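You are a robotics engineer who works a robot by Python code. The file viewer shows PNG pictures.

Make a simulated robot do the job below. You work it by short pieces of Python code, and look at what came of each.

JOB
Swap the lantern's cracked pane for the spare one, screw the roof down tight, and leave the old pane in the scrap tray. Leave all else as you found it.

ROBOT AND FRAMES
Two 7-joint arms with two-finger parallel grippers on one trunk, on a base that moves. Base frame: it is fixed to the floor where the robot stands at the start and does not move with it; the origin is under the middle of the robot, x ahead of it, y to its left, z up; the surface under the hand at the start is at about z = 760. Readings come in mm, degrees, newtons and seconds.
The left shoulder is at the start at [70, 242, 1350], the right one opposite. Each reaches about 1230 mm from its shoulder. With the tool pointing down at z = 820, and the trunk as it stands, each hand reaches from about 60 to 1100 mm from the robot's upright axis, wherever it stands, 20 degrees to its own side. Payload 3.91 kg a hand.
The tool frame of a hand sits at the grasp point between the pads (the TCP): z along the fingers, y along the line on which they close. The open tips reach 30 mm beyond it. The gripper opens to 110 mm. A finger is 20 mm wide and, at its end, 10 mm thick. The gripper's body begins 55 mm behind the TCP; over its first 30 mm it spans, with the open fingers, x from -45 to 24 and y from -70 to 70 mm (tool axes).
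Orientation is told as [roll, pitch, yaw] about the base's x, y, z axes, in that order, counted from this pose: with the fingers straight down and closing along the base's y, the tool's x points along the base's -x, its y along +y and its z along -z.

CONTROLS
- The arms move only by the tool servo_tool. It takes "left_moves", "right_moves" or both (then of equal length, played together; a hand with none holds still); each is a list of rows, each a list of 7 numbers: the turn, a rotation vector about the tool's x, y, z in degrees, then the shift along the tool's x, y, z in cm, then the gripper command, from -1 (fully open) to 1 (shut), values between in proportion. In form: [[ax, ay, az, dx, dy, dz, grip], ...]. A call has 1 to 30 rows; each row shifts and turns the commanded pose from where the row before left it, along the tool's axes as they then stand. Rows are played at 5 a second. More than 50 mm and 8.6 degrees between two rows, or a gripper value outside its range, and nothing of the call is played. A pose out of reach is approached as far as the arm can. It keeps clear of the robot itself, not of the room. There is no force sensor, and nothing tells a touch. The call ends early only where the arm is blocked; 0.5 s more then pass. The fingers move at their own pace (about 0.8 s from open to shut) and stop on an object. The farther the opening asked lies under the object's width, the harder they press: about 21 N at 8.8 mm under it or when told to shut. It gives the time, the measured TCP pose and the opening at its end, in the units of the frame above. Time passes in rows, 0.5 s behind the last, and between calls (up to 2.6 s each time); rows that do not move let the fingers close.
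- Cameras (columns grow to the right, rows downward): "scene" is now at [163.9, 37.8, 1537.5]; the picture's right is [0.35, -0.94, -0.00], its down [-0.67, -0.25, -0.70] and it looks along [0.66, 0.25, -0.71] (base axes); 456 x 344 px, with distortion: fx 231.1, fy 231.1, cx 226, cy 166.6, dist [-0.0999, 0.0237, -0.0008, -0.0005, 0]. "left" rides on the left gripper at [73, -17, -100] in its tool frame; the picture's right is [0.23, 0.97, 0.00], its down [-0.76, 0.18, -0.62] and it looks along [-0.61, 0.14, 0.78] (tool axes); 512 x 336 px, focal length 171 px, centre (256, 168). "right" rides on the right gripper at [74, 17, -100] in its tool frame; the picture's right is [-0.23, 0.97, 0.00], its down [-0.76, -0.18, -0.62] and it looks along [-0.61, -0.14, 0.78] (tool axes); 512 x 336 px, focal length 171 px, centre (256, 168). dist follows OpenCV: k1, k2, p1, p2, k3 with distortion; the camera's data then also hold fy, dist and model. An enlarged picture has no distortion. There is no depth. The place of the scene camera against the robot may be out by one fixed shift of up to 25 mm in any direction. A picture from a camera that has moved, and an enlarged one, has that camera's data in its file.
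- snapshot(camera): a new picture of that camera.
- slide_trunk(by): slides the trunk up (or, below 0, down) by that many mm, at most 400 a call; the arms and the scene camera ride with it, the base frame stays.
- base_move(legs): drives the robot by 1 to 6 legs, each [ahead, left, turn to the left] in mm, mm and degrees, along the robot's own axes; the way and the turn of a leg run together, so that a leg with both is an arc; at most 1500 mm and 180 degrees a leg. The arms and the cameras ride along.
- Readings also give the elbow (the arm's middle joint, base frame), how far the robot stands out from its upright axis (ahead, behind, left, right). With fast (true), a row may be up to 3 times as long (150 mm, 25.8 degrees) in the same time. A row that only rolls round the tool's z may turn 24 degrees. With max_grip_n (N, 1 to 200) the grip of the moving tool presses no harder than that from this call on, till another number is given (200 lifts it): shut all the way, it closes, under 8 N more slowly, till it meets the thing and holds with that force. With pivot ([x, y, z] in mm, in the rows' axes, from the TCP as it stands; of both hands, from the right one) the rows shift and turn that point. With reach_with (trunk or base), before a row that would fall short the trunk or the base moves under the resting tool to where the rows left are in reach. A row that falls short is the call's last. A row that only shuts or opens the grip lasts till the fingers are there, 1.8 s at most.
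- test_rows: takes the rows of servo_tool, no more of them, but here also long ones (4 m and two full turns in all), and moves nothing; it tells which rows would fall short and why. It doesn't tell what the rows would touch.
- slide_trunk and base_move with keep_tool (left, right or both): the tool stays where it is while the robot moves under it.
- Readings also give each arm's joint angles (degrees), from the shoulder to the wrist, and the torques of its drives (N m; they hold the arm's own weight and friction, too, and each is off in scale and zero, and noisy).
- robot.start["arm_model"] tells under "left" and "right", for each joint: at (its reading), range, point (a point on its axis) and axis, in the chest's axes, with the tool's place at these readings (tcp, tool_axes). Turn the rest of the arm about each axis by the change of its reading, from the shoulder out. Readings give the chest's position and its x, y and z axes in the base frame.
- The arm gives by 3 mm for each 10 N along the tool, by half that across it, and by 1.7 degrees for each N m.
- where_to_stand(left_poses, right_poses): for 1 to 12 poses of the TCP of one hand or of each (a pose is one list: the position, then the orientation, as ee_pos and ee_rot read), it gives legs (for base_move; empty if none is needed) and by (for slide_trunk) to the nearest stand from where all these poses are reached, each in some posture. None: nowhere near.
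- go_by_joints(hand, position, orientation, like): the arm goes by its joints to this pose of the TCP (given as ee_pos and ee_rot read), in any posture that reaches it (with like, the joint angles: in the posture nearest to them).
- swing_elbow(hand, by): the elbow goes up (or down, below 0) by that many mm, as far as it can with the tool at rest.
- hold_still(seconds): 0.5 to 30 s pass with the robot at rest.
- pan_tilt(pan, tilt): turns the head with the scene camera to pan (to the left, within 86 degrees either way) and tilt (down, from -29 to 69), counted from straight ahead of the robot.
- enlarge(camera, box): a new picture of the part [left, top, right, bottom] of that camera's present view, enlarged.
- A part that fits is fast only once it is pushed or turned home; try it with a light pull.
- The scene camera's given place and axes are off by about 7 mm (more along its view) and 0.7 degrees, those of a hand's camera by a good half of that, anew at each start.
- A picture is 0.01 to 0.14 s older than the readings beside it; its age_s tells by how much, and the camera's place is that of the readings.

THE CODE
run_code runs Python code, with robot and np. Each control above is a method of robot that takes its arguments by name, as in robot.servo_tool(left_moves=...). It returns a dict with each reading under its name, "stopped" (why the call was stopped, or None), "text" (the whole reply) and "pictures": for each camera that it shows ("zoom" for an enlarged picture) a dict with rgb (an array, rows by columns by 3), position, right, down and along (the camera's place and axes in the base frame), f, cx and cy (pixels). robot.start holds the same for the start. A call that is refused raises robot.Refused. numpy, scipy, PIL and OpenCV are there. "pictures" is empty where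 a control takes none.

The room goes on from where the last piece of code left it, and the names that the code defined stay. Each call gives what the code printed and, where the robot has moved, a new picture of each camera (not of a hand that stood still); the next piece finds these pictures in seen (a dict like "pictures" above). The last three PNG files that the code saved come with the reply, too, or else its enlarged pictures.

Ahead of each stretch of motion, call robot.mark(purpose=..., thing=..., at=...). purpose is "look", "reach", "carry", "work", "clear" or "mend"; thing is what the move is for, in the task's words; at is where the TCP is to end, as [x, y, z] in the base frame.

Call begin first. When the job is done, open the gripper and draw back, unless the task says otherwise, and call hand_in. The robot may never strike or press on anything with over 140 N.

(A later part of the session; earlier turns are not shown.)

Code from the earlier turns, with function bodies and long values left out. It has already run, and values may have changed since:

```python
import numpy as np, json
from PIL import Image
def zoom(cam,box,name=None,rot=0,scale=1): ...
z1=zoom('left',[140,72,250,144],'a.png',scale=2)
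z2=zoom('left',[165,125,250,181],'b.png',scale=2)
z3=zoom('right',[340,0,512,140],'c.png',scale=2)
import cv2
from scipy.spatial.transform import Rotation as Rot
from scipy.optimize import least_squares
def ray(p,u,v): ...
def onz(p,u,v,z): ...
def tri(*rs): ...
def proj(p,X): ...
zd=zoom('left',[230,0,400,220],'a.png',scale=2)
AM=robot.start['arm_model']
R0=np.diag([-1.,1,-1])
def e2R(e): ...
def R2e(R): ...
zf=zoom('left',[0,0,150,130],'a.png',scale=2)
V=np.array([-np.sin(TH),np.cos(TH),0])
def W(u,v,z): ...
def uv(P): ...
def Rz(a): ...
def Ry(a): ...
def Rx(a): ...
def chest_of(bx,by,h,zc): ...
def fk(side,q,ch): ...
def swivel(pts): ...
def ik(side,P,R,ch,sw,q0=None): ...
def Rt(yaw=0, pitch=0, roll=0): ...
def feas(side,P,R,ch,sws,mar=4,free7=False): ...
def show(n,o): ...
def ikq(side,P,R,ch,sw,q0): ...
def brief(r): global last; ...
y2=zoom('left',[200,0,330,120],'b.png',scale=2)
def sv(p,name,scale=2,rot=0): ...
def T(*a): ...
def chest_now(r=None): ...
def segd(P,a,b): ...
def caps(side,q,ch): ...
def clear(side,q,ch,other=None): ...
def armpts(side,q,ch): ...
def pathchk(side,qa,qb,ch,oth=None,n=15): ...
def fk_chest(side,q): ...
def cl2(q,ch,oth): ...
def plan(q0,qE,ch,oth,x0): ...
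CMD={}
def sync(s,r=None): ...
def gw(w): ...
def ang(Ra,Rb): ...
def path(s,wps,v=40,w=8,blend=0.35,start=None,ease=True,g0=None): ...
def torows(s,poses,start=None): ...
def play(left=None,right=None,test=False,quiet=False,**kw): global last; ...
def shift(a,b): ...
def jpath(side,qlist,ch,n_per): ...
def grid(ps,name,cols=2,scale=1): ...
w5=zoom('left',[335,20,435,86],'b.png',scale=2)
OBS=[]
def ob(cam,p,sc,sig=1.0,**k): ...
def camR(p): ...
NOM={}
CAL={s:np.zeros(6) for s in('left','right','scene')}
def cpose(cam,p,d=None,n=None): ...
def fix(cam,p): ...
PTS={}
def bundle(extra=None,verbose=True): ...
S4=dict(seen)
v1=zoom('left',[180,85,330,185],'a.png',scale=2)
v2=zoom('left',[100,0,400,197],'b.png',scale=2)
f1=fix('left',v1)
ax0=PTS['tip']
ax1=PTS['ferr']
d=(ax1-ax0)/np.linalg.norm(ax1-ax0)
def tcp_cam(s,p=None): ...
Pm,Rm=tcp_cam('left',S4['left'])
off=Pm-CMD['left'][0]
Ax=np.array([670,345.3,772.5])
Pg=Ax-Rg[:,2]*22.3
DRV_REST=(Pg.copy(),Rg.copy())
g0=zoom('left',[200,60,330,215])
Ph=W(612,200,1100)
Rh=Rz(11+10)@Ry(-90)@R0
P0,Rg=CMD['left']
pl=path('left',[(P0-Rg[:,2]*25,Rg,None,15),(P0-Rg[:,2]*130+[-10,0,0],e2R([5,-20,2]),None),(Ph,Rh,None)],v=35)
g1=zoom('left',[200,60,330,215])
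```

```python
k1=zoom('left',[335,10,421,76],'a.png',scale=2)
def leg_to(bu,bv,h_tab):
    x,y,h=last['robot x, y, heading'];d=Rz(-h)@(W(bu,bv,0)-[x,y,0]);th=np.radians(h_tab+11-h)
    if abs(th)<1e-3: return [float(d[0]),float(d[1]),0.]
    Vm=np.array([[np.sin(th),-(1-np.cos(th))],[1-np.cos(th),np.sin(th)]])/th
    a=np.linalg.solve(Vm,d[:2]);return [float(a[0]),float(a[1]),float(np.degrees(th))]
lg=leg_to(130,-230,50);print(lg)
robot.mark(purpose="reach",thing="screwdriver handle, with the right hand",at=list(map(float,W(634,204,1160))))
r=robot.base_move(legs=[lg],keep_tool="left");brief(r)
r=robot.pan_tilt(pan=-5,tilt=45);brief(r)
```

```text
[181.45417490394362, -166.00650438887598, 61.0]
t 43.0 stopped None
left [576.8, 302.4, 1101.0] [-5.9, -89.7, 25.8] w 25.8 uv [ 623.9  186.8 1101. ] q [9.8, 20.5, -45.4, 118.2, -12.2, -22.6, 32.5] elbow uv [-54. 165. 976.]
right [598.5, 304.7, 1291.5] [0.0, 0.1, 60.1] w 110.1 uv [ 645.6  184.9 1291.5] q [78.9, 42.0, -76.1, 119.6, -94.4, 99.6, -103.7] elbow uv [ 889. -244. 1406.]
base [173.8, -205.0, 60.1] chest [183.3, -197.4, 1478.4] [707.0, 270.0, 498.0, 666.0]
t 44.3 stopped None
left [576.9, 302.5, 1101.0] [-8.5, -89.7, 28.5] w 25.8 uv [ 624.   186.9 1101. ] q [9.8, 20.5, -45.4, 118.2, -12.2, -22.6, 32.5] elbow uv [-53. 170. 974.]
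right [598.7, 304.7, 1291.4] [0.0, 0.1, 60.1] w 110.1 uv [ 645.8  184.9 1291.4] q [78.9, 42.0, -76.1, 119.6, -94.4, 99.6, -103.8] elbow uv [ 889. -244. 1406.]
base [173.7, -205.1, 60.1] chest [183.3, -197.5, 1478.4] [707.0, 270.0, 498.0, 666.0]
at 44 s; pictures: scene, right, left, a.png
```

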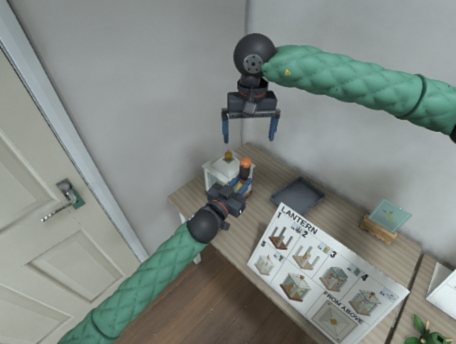

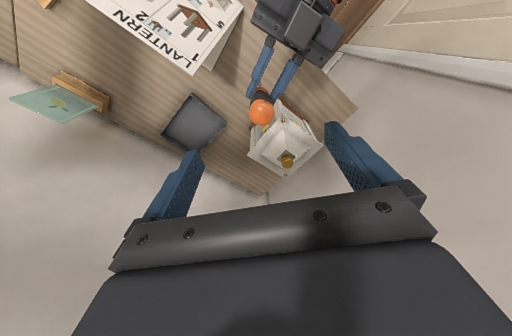

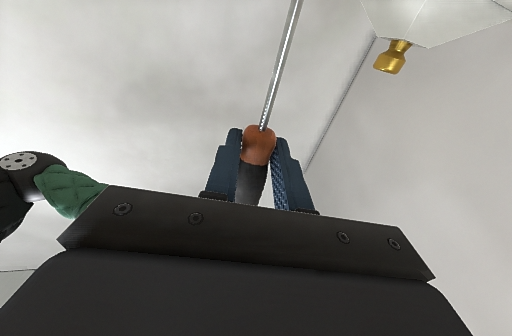

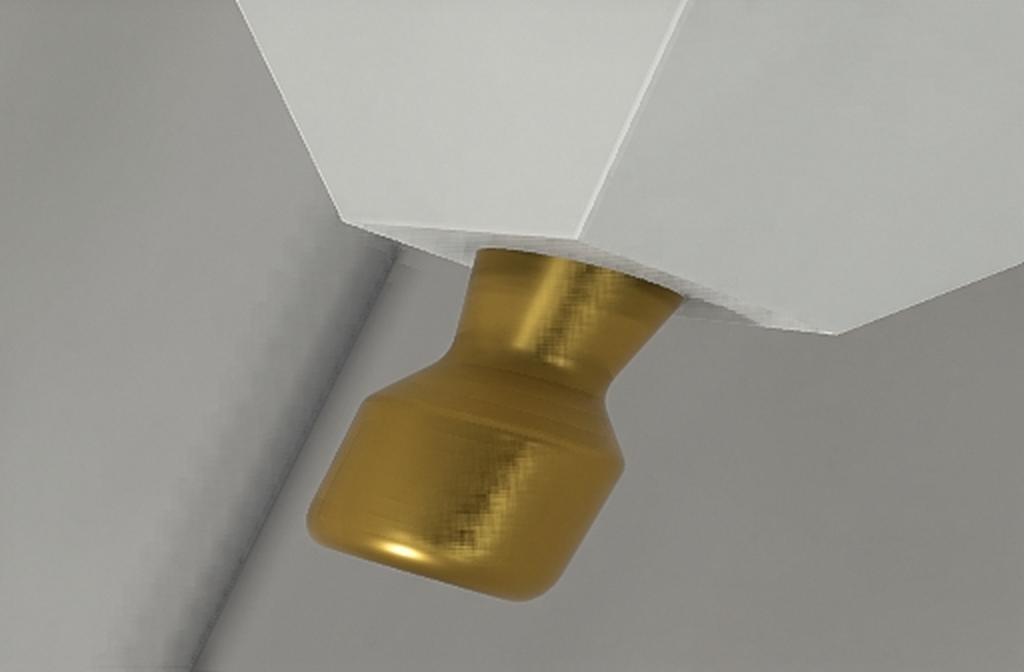

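```python
S5=dict(seen);R5=last
sync('left');sync('right')
from PIL import ImageDraw
def ann(cam,p,name,pts=None,scale=2,extra=()):
    im=Image.fromarray(p['rgb']);im=im.resize((im.width*scale,im.height*scale),Image.LANCZOS);d=ImageDraw.Draw(im);q=fix(cam,p)
    for n,X in list((pts if pts is not None else PTS).items()):
        if (np.array(X)-q['position'])@q['along']<10: continue
        u,v=proj(q,X)*scale-.5
        if 0<u<im.width and 0<v<im.height: d.ellipse([u-2,v-2,u+2,v+2],outline=(255,0,0));d.text((u+5,v+3),n,fill=(255,0,0))
    im.save(name)
u1=zoom('right',[225,80,345,180]); ann('right',u1,'a.png')
u2=zoom('scene',[190,140,276,215]); ann('scene',u2,'b.png')
u3=zoom('right',[0,55,240,180]); ann('right',u3,'c.png')
u4=zoom('left',[340,0,470,86])
u5=zoom('scene',[260,165,420,260])
```

```text
at 44 s; pictures: a.png, b.png, c.png
```

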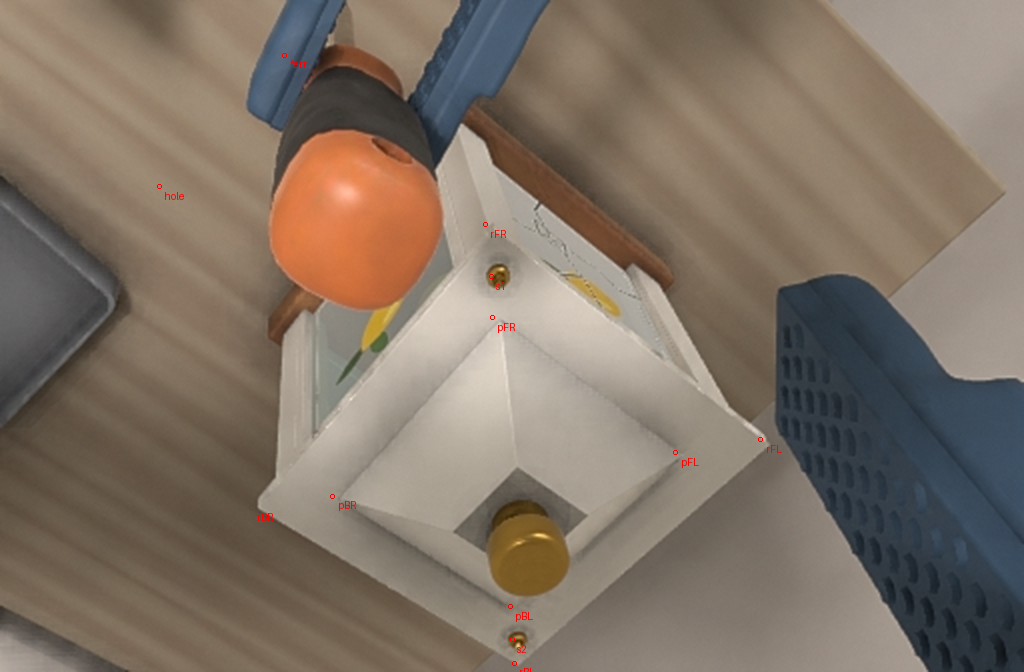

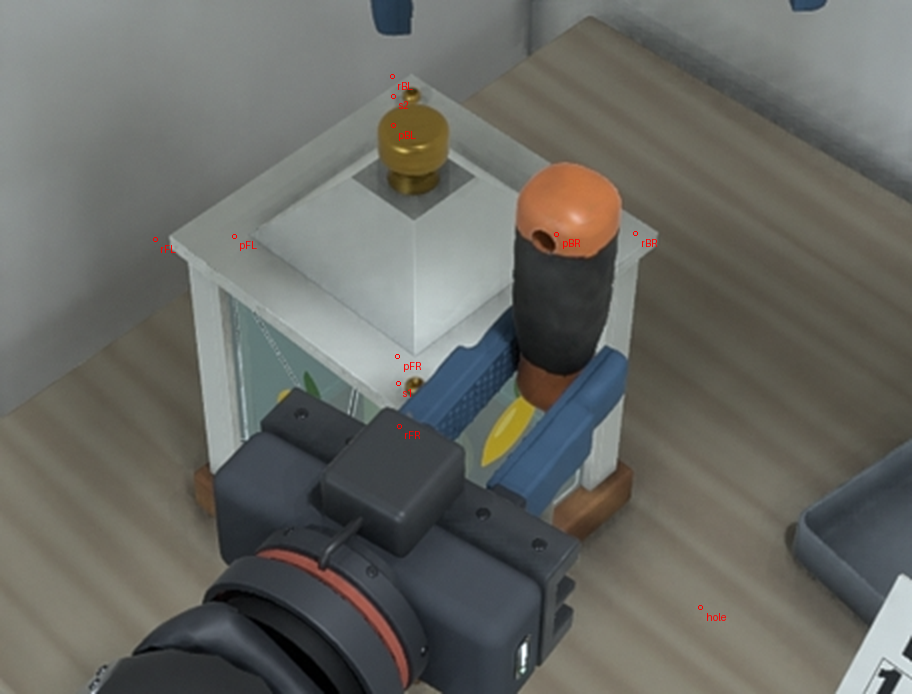

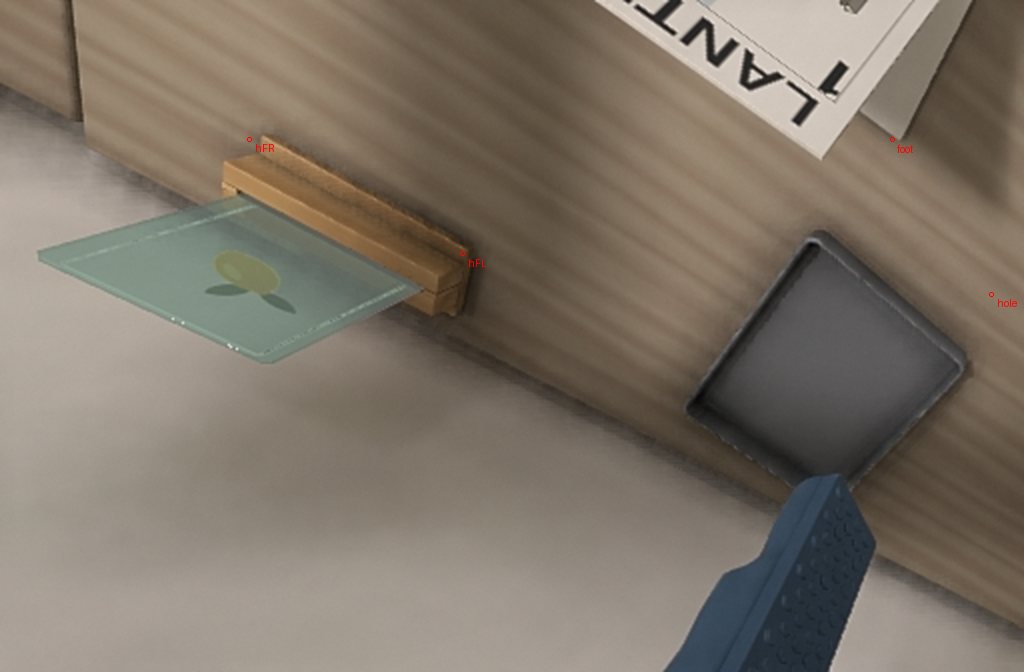

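```python
ob('right',u1,2,s1=(499,276),s2=(518,640),pFR=(502,319),pBR=(338,501),pFL=(683,456),rBR=(258,506),tFR=(517,467),tBR=(452,531),tFL=(587,514))
ob('right',u3,2,1.5,foot=(903,141),hFR=(262,137))
ob('scene',u2,2,rBL=(412,75),rFL=(170,237),rBR=(658,233),pFL=(252,236),pFR=(415,356),s1=(415,383),s2=(412,92),tFR=(414,219),tFL=(352,180),tBR=(474,178))
ob('left',y2,2,tFR=(546,417),tFL=(644,422),tBR=(536,521))
ob('left',k1,2,3.0,tFR=(577,238),tBR=(342,221),tFL=(838,335))
ob('left',z2,2,tFL=(457,197))
bundle()
ann('scene',u5,'a.png');ann('left',u4,'b.png')
fr=fix('right',u1);fs=fix('scene',u2)
print('hang hole',tri(ray(fr,391/2,150/2),ray(fs,543/2,241/2)))
Pl,Rl=tcp_cam('left',S5['left']);print(Pl,Rl)
Pg,Rg=DRV_REST
for n,X in dict(tip=PTS['tip'],ferr=PTS['ferr'],hole=PTS['hole']).items():
    loc=Rg.T@(X-Pg);print(n,loc,Pl+Rl@loc)
```

```text
CAL {'left': array([-0.79, -1.71,  6.27,  0.  ,  0.19,  0.18]), 'right': array([-3.94, -2.15, -1.74,  0.33,  0.2 ,  0.04]), 'scene': array([ 2.53,  0.01,  8.68, -0.04, -0.68,  0.02])}
rms 0.5597914150594882 bad [('left', 'rFR', array([ 0.9, -2.6]))]
fing [ 1.2 -1.2  1.3  3.7 -0.3 -1.5 -3.5  1.8  2.8 -4.8  3.3  0.4 -2.  -1.  -3.4  3.3]
pose noise [[-0.  -0.   0.1]
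 [ 0.  -0.4 -0.1]
 [-0.1  0.1 -0.6]
 [-0.3  0.2 -0.8]
 [ 0.7 -0.1  0.1]
 [-0.3  0.   0.1]
 [ 0.4 -0.3  0.2]
 [-0.4  0.2  1.2]
 [ 0.   0.2 -0. ]
 [ 0.   0.  -0. ]]
b1 [ 843.9 -191.2  778.8] [ 791.9 -348.7  778.8]
b2 [ 921.4 -173.   777.6] [ 871.4 -345.6  777.6]
b3 [ 854.3 -153.6  777.8] [ 809.3 -313.8  777.8]
b4 [ 910.5 -210.6  778.5] [ 853.6 -380.5  778.5]
ferr [654.8 345.1 772.2] [708.6 213.8 772.2]
foot [719.5 218.3 765.3] [748.   77.  765.3]
h1 [ 867.1 -177.7  778.4] [ 817.3 -339.9  778.4]
h2 [ 898.  -186.6  778. ] [ 845.9 -354.5  778. ]
hFL [1046.8   25.6  761.5] [1032.5 -174.7  761.5]
hFR [1069.6 -110.7  767. ] [1028.8 -312.8  767. ]
hole [743.2 343.1 791.9] [795.  195.  791.9]
pBL [714.2 567.3 963. ] [809.3 420.6 963. ]
pBR [734.1 461.7 962.4] [808.7 313.1 962.4]
pFL [609.4 547.7 962.5] [702.7 421.3 962.5]
pFR [629.1 442.5 961.8] [702.  314.4 961.8]
rBL [735.5 598.  962. ] [836.1 446.7 962. ]
rBR [764.7 440.9 961.9] [834.7 286.9 961.9]
rFL [578.7 569.1 960.8] [676.7 448.2 960.8]
rFR [608.2 411.4 958.8] [675.5 287.8 958.8]
s1 [618.3 427.  965.5] [688.4 301.1 965.5]
s2 [725.2 582.9 965.3] [823.1 433.8 965.3]
tBR [694.4 488.5 998.9] [774.9 347.  998.9]
tFL [648.4 520.6 998.4] [735.8 387.3 998.4]
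tFR [655.9 481.9 998.9] [735.8 347.9 998.9]
tip [553.4 343.8 766.4] [608.8 231.9 766.4]
hang hole (array([ 582.4,  304.4, 1176.3]), array([0., 0.]))
[ 574.8  301.7 1101.4] [[-0.  -0.3  0.9]
 [-0.   0.9  0.3]
 [-1.  -0.  -0. ]]
tip [116.8   0.2  21.1] [594.1 308.6 984.5]
ferr [15.2  0.  21.6] [ 595.1  309.1 1086.1]
hole [-74.2  -1.9   7.3] [ 582.7  302.8 1175.6]
at 44 s; pictures: a.png, b.png
```

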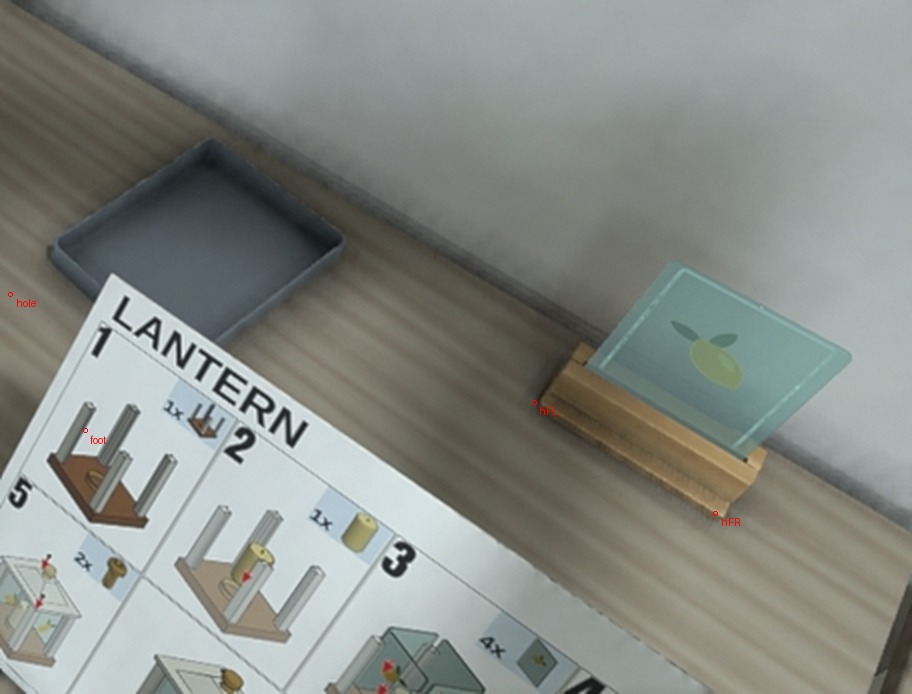

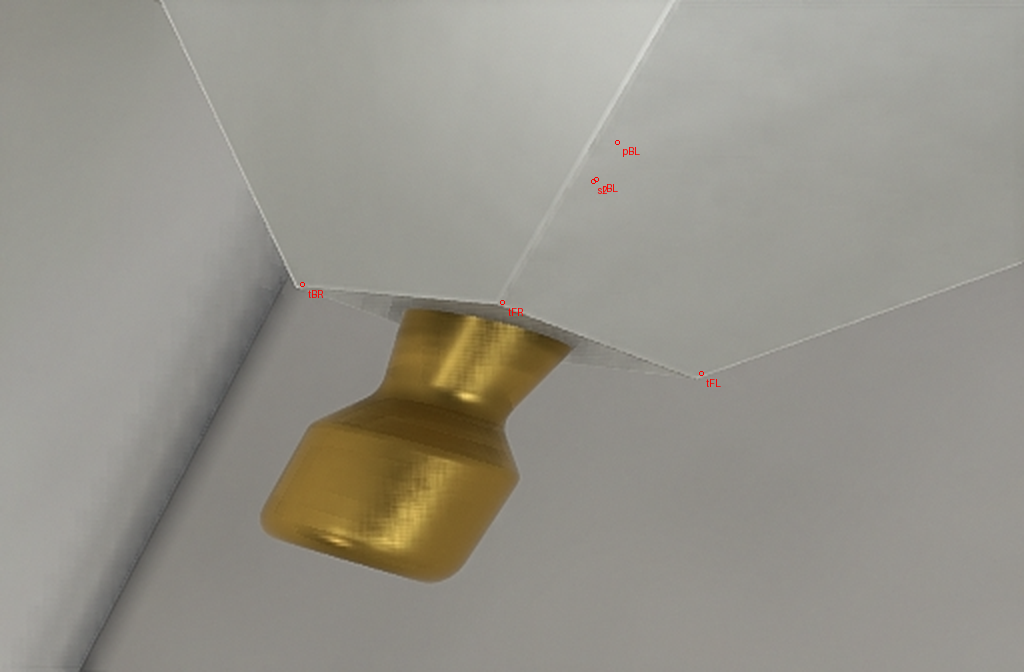

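```python
def Raxis(zdir,yaw):
    R=e2R([0,0,yaw]);z=np.array(zdir,float);z/=np.linalg.norm(z)
    c=np.cross(R[:,2],z);return Rot.from_rotvec(c).as_matrix()@R
Pm,Rm=tcp_cam('right',S5['right']); offR=Pm-CMD['right'][0];print(offR)
Rr=Raxis([-0.008,-0.006,-1],20.0)
Pr=np.array([595.6,310.2,1160.])
robot.mark(purpose="reach",thing="screwdriver handle, with the right hand",at=list(map(float,Pr)))
pr=path('right',[(Pr-offR-Rr[:,2]*70,Rr,gw(60)),(Pr-offR,Rr,gw(50),25)],v=30)
play(right=pr,test=True)
play(right=pr)
print(tcp_cam('right')[0],tcp_cam('left')[0])
t1=zoom('right',[190,70,330,210]);t2=zoom('scene',[205,125,281,215]);t3=zoom('left',[200,100,340,210])
sv(t1,'a.png');sv(t2,'b.png');sv(t3,'c.png')
```

```text
[-0.7  0.9  1.1]
TEST 10 every row is in reach
t 46.6 stopped None
left [576.8, 302.5, 1101.0] [-7.6, -89.6, 27.4] w 25.8 uv [ 623.9  186.9 1101. ] q [9.8, 20.5, -45.4, 118.2, -12.2, -22.6, 32.5] elbow uv [-53. 170. 974.]
right [595.8, 309.0, 1158.6] [-0.1, 0.8, 20.2] w 50.9 uv [ 643.8  189.6 1158.6] q [69.2, 41.6, -79.8, 117.1, -105.2, 93.2, -66.4] elbow uv [ 879. -256. 1332.]
base [173.7, -205.1, 60.1] chest [183.2, -197.5, 1478.4] [712.0, 270.0, 498.0, 661.0]
right meas-cmd [-0.5 -0.3 -0.3] [-0.   0.3  0.2]
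[ 595.5  309.8 1159.5] [ 574.7  301.7 1101.4]
at 47 s; pictures: scene, right, a.png, b.png, c.png
```

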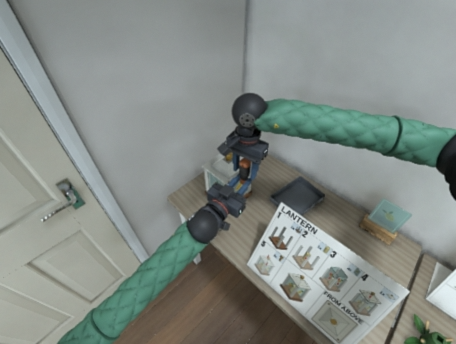

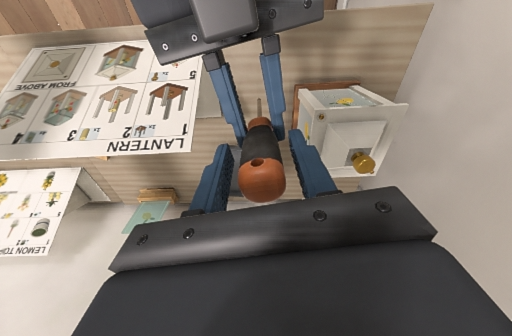

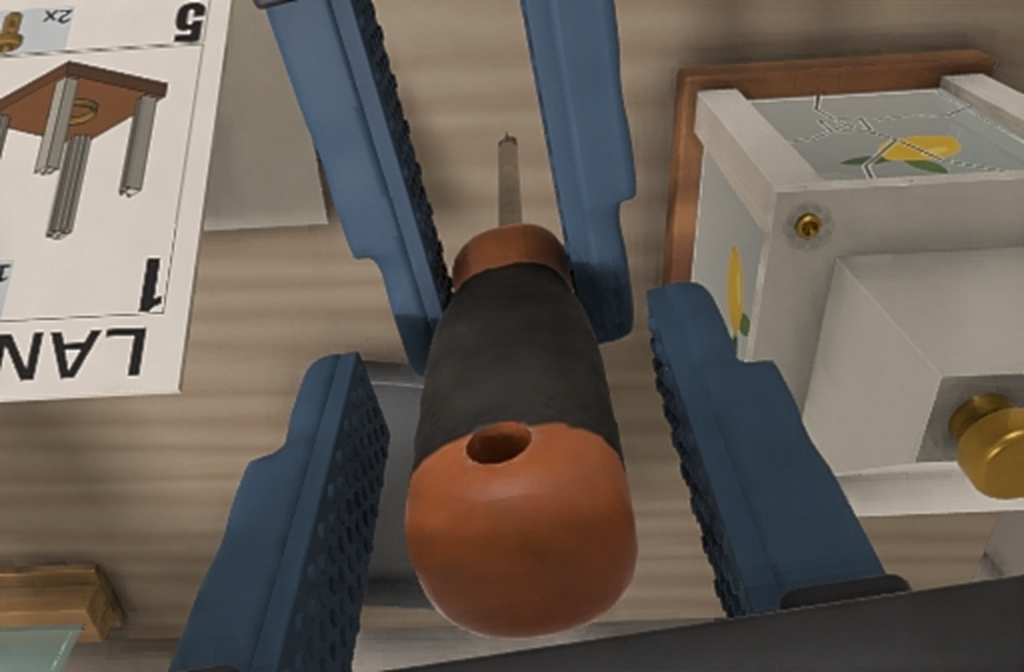

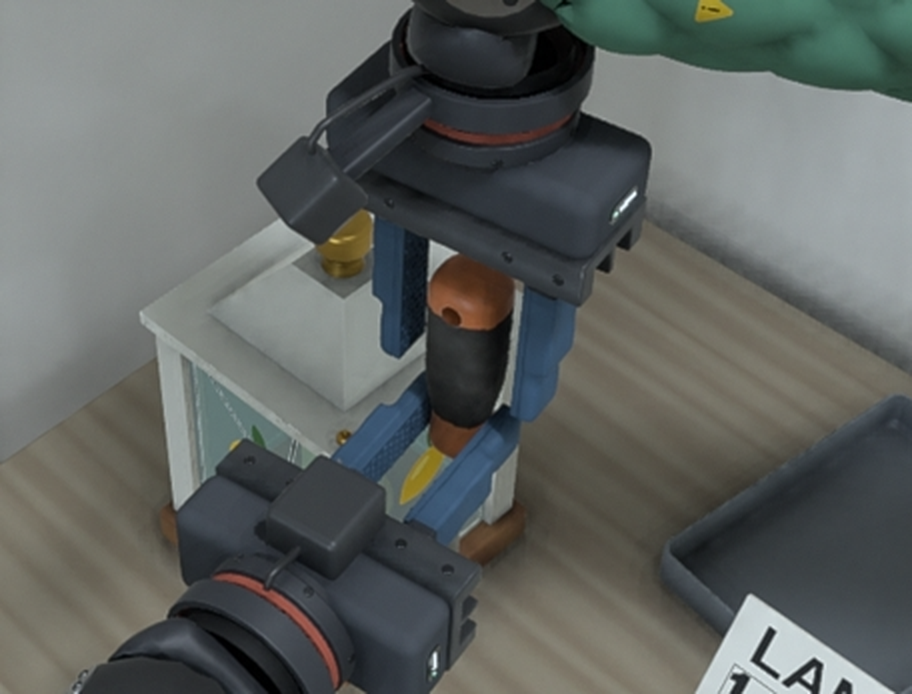

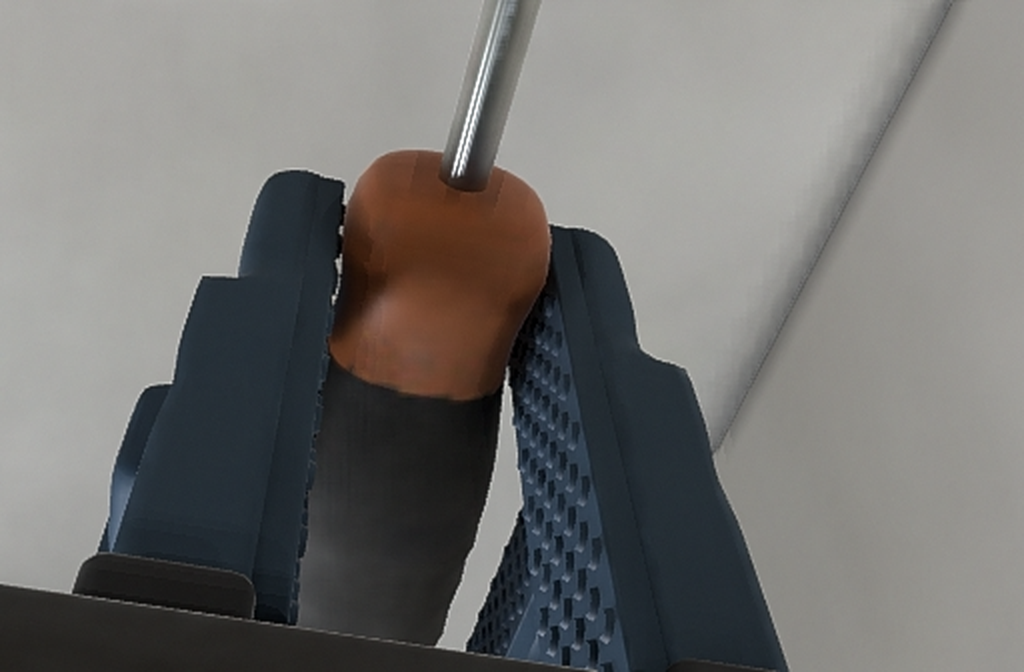

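```python
def toolcam(s,p):
    """picture dict with the camera's pose given in the tool frame"""
    d=CAL[s];R=NOM[s][1]@Rot.from_rotvec(np.radians(d[3:])).as_matrix();P=NOM[s][0]+NOM[s][1]@d[:3]
    q=dict(p);q.update(position=P,right=R[:,0],down=R[:,1],along=R[:,2]);return q
tq=toolcam('right',t1)
def px(u,v,sc=2): return (u+.5)/sc,(v+.5)/sc
for z in (175,163,74,-13,-20): print(z,proj(tq,[0,0,z])*2-.5)
print('tip',onz(tq,*px(507,134),175),'shaft end',onz(tq,*px(507.5,148),160))
print('cap',onz(tq,*px(521,535),-14), 'hole',onz(tq,*px(499,443),-16.8))
tl=toolcam('left',t3)
o=tl['position']
for a in ((465,180),(512,2)):
    o,d=ray(tl,*px(*a)); print('left frame, y=0:',o+d*(0-o[1])/d[1],' z=21.3:',onz(tl,*px(*a),21.3))
t4=zoom('right',[216,70,302,126],'a.png',scale=2)
```

```text
175 [501.6 133.8]
163 [502.1 145.3]
74 [506.9 266.1]
-13 [517.1 524.2]
-20 [518.5 558.7]
tip [ -0.4   1.7 175. ] shaft end [ -0.3   1.6 160. ]
cap [ -1.3   0.3 -14. ] hole [ 17.3   1.2 -16.8]
left frame, y=0: [18.1  0.  19.8]  z=21.3: [17.4  0.2 21.3]
left frame, y=0: [38.7  0.  21.2]  z=21.3: [38.7  0.  21.3]
at 47 s; pictures: a.png
```

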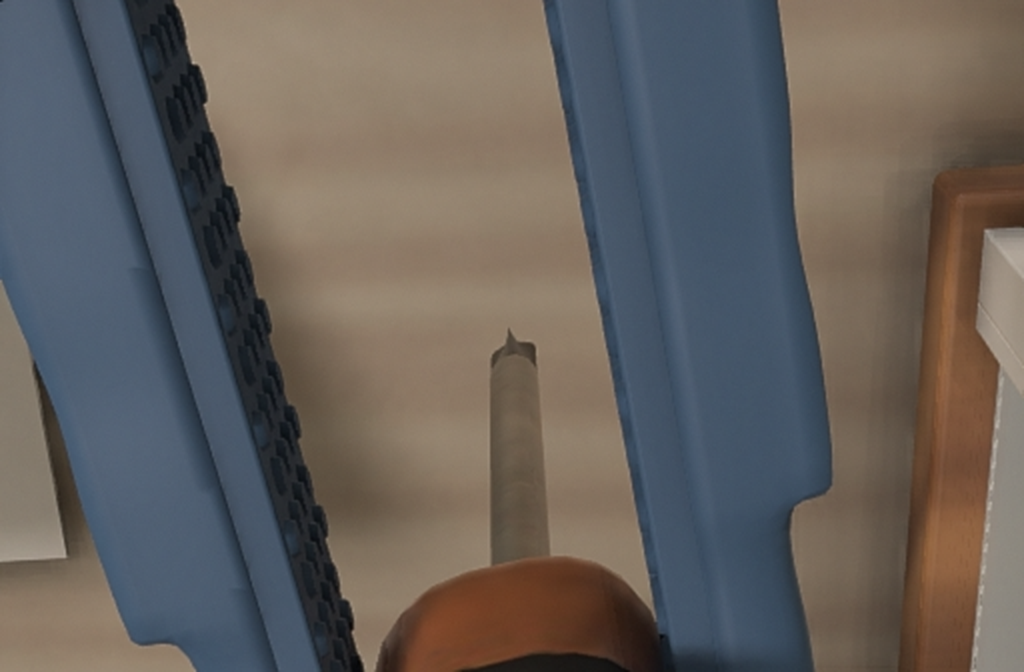

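```python
play(right=[(*CMD['right'],1.0)])
t5=zoom('right',[216,70,302,126])
def ortho(cam,p,C,half=10,n=400,z=None):
    q=fix(cam,p);g=np.linspace(-half,half,n)
    X=np.array(C)[None,None]+(-g[:,None,None])*np.array([1,0,0])+(-g[None,:,None])*np.array([0,1,0])  # up=+x, left=+y
    m=proj(q,X.reshape(-1,3)).reshape(n,n,2).astype(np.float32)-.5
    return cv2.remap(p['rgb'],m[...,0],m[...,1],cv2.INTER_CUBIC)
def zat(cam,X,w=None):
    p=robot.snapshot(camera=cam)['pictures'][cam];H,Wd=p['rgb'].shape[:2]
    u,v=proj(fix(cam,p),X);w=w or Wd/6;h=w*H/Wd
    l=float(np.clip(u-w/2,0,Wd-w));t=float(np.clip(v-h/2,0,H-h))
    return zoom(cam,[l,t,l+w,t+h])
t6=zat('right',PTS['s1'])
grid([ortho('right',t6,PTS['s1']),ortho('left',w5,PTS['s1']),ortho('left',z1,PTS['s1']),ortho('left',y2,PTS['s1']),ortho('left',z2,PTS['s2']),ortho('left',y2,PTS['s2'])],'a.png',cols=3)
grid([t4,t5],'b.png')
```

```text
t 47.4 stopped None
left [576.9, 301.9, 1100.8] [11.6, -89.8, 8.3] w 25.8 uv [ 623.9  186.3 1100.8] q [9.8, 20.6, -45.4, 118.2, -12.2, -22.6, 32.5] elbow uv [-53. 170. 974.]
right [595.7, 309.2, 1158.9] [-0.3, 0.7, 20.2] w 31.6 uv [ 643.8  189.9 1158.9] q [69.3, 41.5, -79.9, 117.1, -105.2, 93.5, -66.3] elbow uv [ 877. -254. 1335.]
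base [173.7, -205.1, 60.1] chest [183.2, -197.6, 1478.4] [712.0, 270.0, 498.0, 660.0]
right meas-cmd [-0.6 -0.1  0. ] [-0.2  0.1  0.2]
at 47 s; pictures: scene, right, left, a.png, b.png
```

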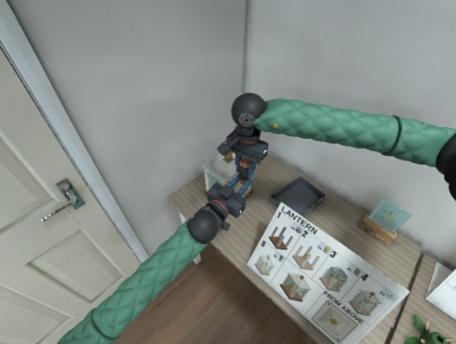

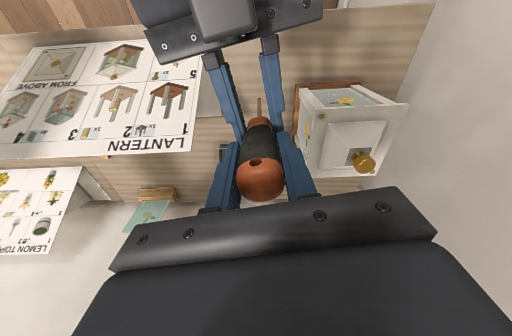

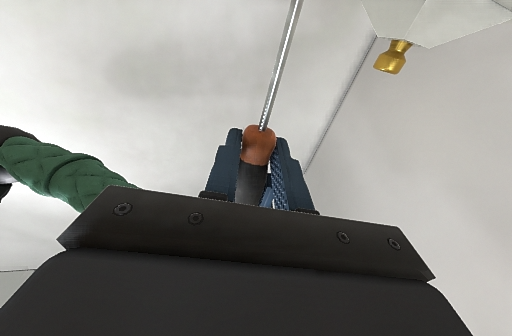

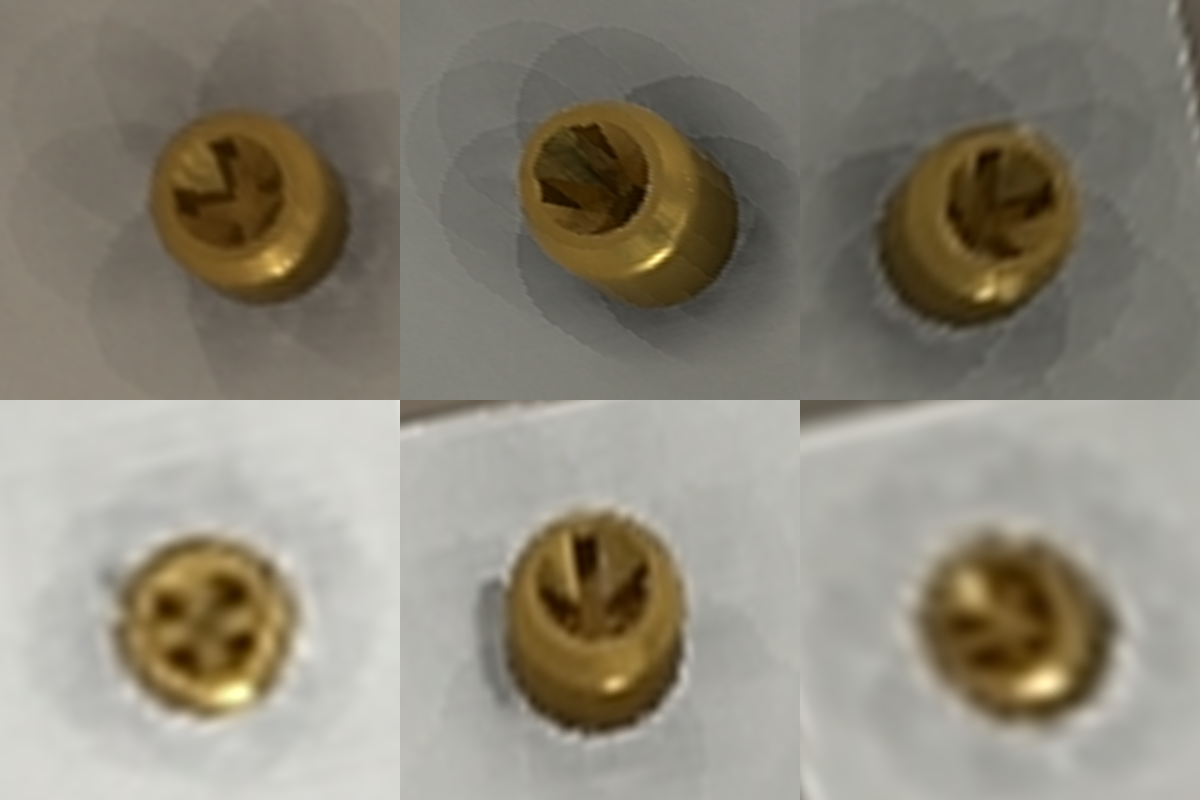

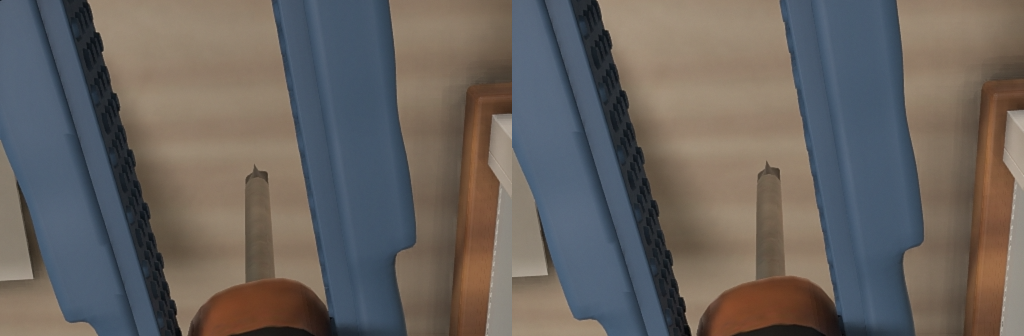

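```python
chD=chest_now()
KN=W(755.4,367.3,1023.0)
Rk=Rz(11-50)@Ry(-70)@R0@Rz(180); print(Rk)
Pk=KN-Rk[:,2]*19
def track(side,poses,q0,ch,show=True,oth=None):
    q=np.array(q0,float);lo,hi=np.array(AM[side]['range']).T
    for k,(P,R,g) in enumerate(poses):
        qp=q.copy()
        def f(x):
            p,Rq,pts=fk(side,x,ch);return np.r_[p-P,Rot.from_matrix(Rq@R.T).as_rotvec()*300,(x-qp)*0.05]
        s=least_squares(f,np.clip(q,lo+.1,hi-.1),bounds=(lo,hi),max_nfev=30);q=s.x
        if show and (k%show==0 or k==len(poses)-1): print(k,q.round(0),round(np.linalg.norm(s.fun[:6]),1),clear(side,q,ch,oth)[0].round(0),uv(P).round(0),uv(fk(side,q,ch)[2][3]).round(0))
    return q
sync('left')
P0,Rl=CMD['left']
for sg in (1,-1):
    Rb=Rz(11-22)@Ry(-80)@R0
    wps=[(None,None,gw(45)),(P0-Rl[:,2]*55,Rl,gw(50)),(W(580,300,1115),Rz(11-12)@Ry(-85)@R0@Rz(sg*70),None),(W(630,420,1100),Rz(11-35)@Ry(-75)@R0@Rz(sg*150),None),(Pk-Rk[:,2]*55,Rk,gw(50))]
    pl=path('left',wps,v=40,w=8); print(sg,len(pl)); track('left',pl,last['left_joint angles'],chD,4)
```

```text
[[ 0.3 -0.6  0.7]
 [-0.2 -0.8 -0.6]
 [ 0.9  0.  -0.3]]
1 29
0 [  9.  21. -46. 119. -13. -23.  32.] 0.0 [ 88. 144. 380. 999.] [ 619.  185. 1101.] [-52. 175. 970.]
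4 [ 13.  31. -49. 122. -15. -17.  27.] 0.0 [129. 153. 304. 999.] [ 572.  207. 1104.] [-108.  251. 1015.]
8 [ 29.  41. -61. 118. -19.  -9.  16.] 0.0 [173. 141. 183. 999.] [ 577.  259. 1110.] [-104.  372. 1109.]
12 [ 43.  46. -72. 112. -27.   1.   5.] 0.0 [216. 139. 116. 999.] [ 584.  310. 1114.] [ -89.  439. 1190.]
16 [ 43.  44. -67. 103. -38.  19. -13.] 0.0 [250. 127. 109. 999.] [ 602.  353. 1108.] [ -68.  438. 1182.]
20 [ 46.  41. -64.  94. -47.  35. -34.] 0.0 [288. 111.  84. 999.] [ 620.  396. 1103.] [ -34.  444. 1184.]
24 [ 49.  34. -62.  83. -52.  50. -61.] 0.0 [308.  74.  42. 999.] [ 661.  420. 1080.] [  34.  439. 1176.]
28 [ 52.  25. -62.  70. -56.  62. -84.] 0.0 [312.  27.  25. 999.] [ 711.  421. 1048.] [ 117.  424. 1173.]
-1 27
0 [  9.  21. -46. 119. -13. -23.  32.] 0.0 [ 88. 144. 380. 999.] [ 619.  185. 1101.] [-52. 175. 970.]
4 [ 10.  28. -44. 123.   2. -23.  41.] 0.0 [129. 151. 335. 999.] [ 572.  208. 1104.] [-102.  220.  998.]
8 [ 20.  36. -49. 119.  31. -18.  55.] 0.0 [174. 139. 239. 999.] [ 577.  260. 1110.] [-105.  316. 1059.]
12 [ 41.  46. -69. 113.  65.  -5.  67.] 0.0 [218. 138. 122. 999.] [ 585.  312. 1114.] [ -91.  433. 1181.]
16 [  84.   43. -118.  105.   65.   16.  118.] 0.0 [257. 122.  29. 999.] [ 605.  359. 1108.] [  16.  526. 1412.]
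20 [  99.   31. -141.   94.   56.   37.  167.] 0.0 [298. 109.  29. 999.] [ 624.  406. 1102.] [ 124.  516. 1516.]
24 [  98.   21. -147.   91.   76.   38.  172.] 112.7 [271.  41.  62. 999.] [ 690.  420. 1062.] [ 212.  488. 1513.]
26 [  98.   19. -147.   91.   81.   35.  172.] 145.7 [253.  26.  73. 999.] [ 711.  421. 1048.] [ 229.  481. 1510.]
at 47 s; pictures: none, as the robot has not moved
```

```python
def vline(*a):
    A=[];b=[]
    for cam,p,u,v,sc in a:
        o,d=ray(fix(cam,p),u/sc,v/sc);n=np.array([-d[1],d[0]]);n/=np.linalg.norm(n);A.append(n);b.append(n@o[:2])
    x=np.linalg.lstsq(np.array(A),np.array(b),rcond=None)[0];return uv([*x,0]),np.array(A)@x-b
print(vline(('left',k1,290,450,2),('scene',u2,531,20,2),('left',zd,415,570,2),('left',S5['left'],340,105,1),('right',S5['right'],270,198,1)))
d1=zoom('scene',[20,160,110,240],'a.png',scale=2)
fs=fix('scene',d1)
for u,v in((590,270),(260,460)):
    o,d=ray(fs,u/2,v/2);print([uv(o+d*(vv-o@V)/(d@V)) for vv in (640,590)])
```

```text
(array([1151.1,  640.6,    0. ]), array([  6.5,   4. ,  -2.2,   2. , -10.5]))
[array([ 231.1,  640. , 1009.3]), array([ 232.9,  590. , 1052.4])]
[array([  97.5,  640. , 1005.9]), array([ 108.1,  590. , 1049.2])]
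at 47 s; pictures: a.png
```

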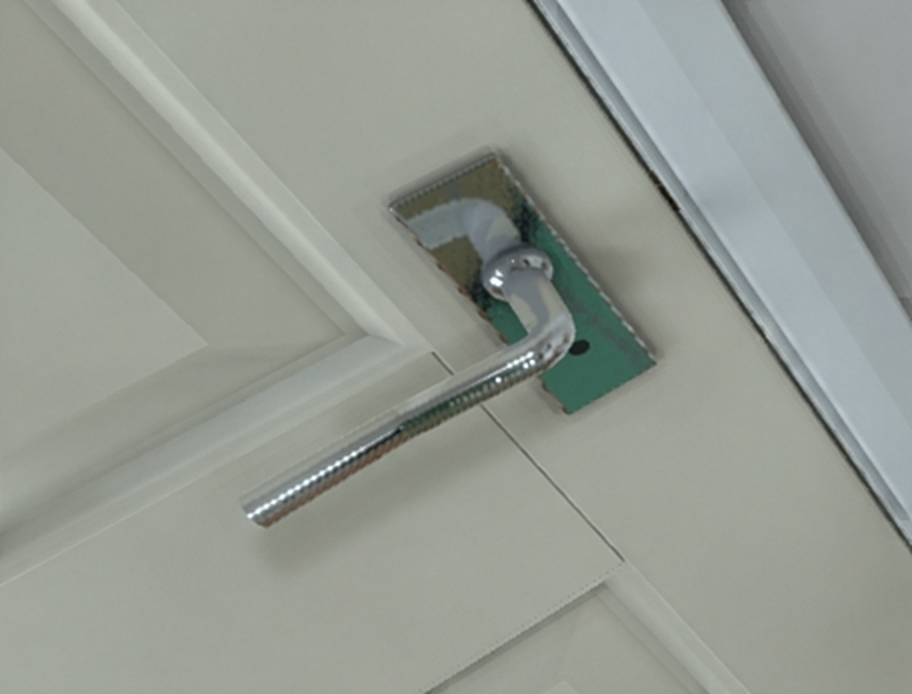

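```python
Rk=Rz(11-45)@Ry(-70)@R0@Rz(180); Pk=KN-Rk[:,2]*19
TIP=np.array([-1.2,1.5,175.])
def tipP(X,R): return np.array(X,float)-R@TIP
robot.mark(purpose="clear",thing="screwdriver, left hand",at=list(map(float,P0-Rl[:,2]*55)))
pl=[(P0,Rl,gw(48)),(P0,Rl,gw(48))]
wps=[(P0-Rl[:,2]*55,Rl,gw(50)),(W(580,300,1115),Rz(11-12)@Ry(-85)@R0@Rz(70),None),(W(640,400,1095),Rz(11-35)@Ry(-75)@R0@Rz(155),None),(Pk-Rk[:,2]*42,Rk,gw(50))]
pl+=path('left',wps,v=40,w=8.2,g0=gw(48))
Xs=PTS['s1']+[0,0,14]
wr=[(tipP(PTS['s1']*0.5+np.array([594,309,0])*0.5+[0,0,990-PTS['s1'][2]*0.5],e2R([0,0,-75])),e2R([0,0,-75]),None),(tipP(Xs,e2R([0,0,-169])),e2R([0,0,-169]),None)]
pr=[(*CMD['right'],1.0)]*5+path('right',wr,w=8.2)
print(len(pl),len(pr))
play(left=pl,right=pr,test=True)
play(left=pl[:5],quiet=True)
robot.mark(purpose="carry",thing="screwdriver to the near roof screw; left hand to the roof knob",at=list(map(float,pr[-1][0])))
play(left=pl[5:],right=pr[5:])
```

```text
30 31
TEST 31 every row is in reach
t 56.4 stopped None
left [620.5, 541.1, 1043.3] [0.6, 70.1, 146.7] w 49.4 uv [ 712.3  412.8 1043.3] q [49.2, 25.9, -60.3, 72.7, -58.9, 56.9, -80.7] elbow uv [  95.  405. 1167.]
right [617.7, 430.8, 1154.4] [-0.3, 0.1, -168.8] w 31.6 uv [ 688.6  305.  1154.4] q [61.4, 30.2, -65.9, 100.8, -113.7, 101.8, 111.6] elbow uv [ 828. -173. 1263.]
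base [173.7, -205.1, 60.1] chest [184.1, -192.4, 1477.9] [944.0, 270.0, 549.0, 577.0]
left meas-cmd [-3.4  4.4 -0.6] [-0.2  0.   0.1]
right meas-cmd [-1.5  2.1 -0.1] [ 0.3 -0.   0.2]
at 56 s; pictures: scene, right, left
```

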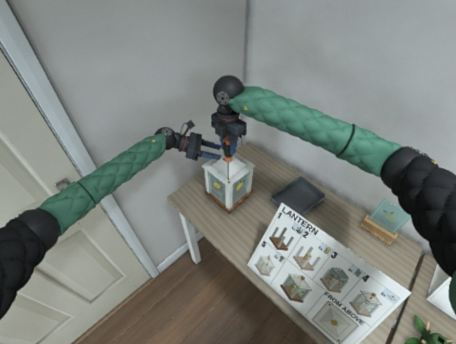

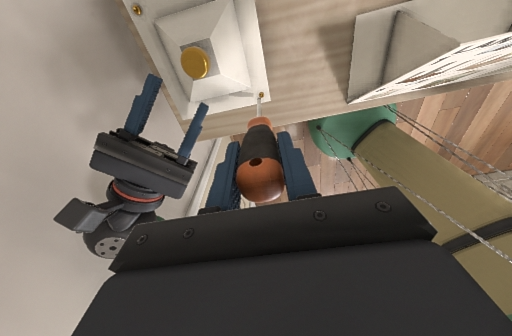

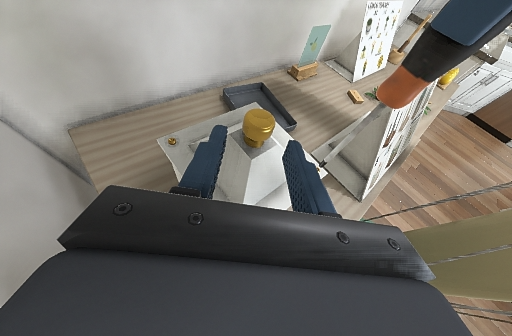

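```python
S6=dict(seen);R6=last
a1=zat('left',PTS['s1']+[0,0,8]);a2=zat('right',PTS['s1']);a3=zat('scene',PTS['s1']+[0,0,8])
a4=zoom('left',[150,95,310,200]);a5=zoom('right',[120,0,280,105])
ann('left',a1,'a.png');ann('right',a2,'b.png');ann('scene',a3,'c.png')
```

```text
at 56 s; pictures: a.png, b.png, c.png
```

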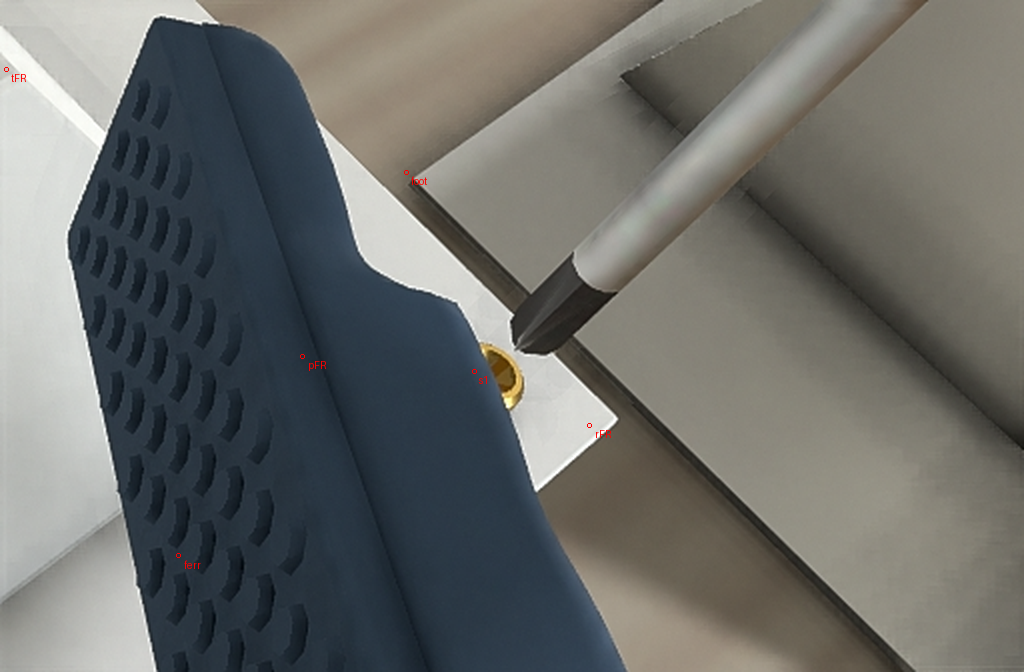

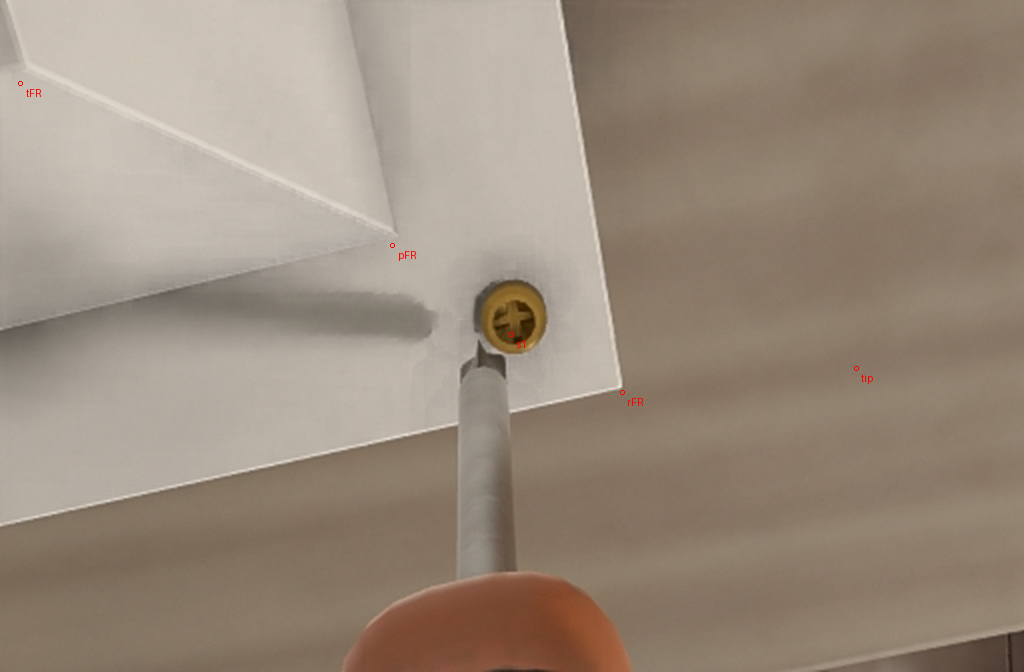

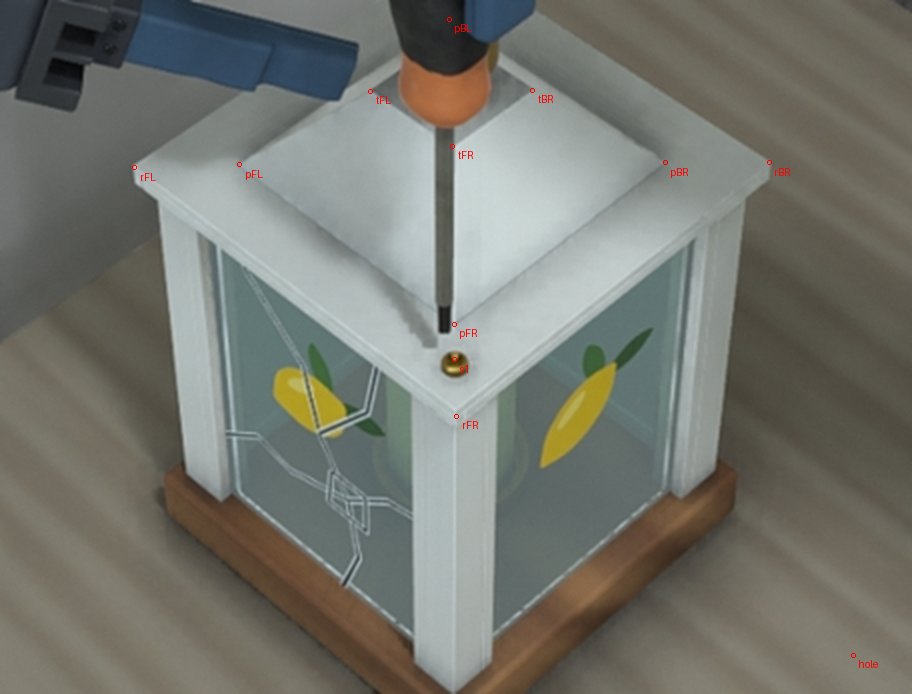

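```python
ann('left',a4,'a.png',dict(PTS,kn=KN+[0,0,8]));ann('right',a5,'b.png',dict(PTS,kn=KN+[0,0,8]))
```

```text
at 56 s; pictures: a.png, b.png
```

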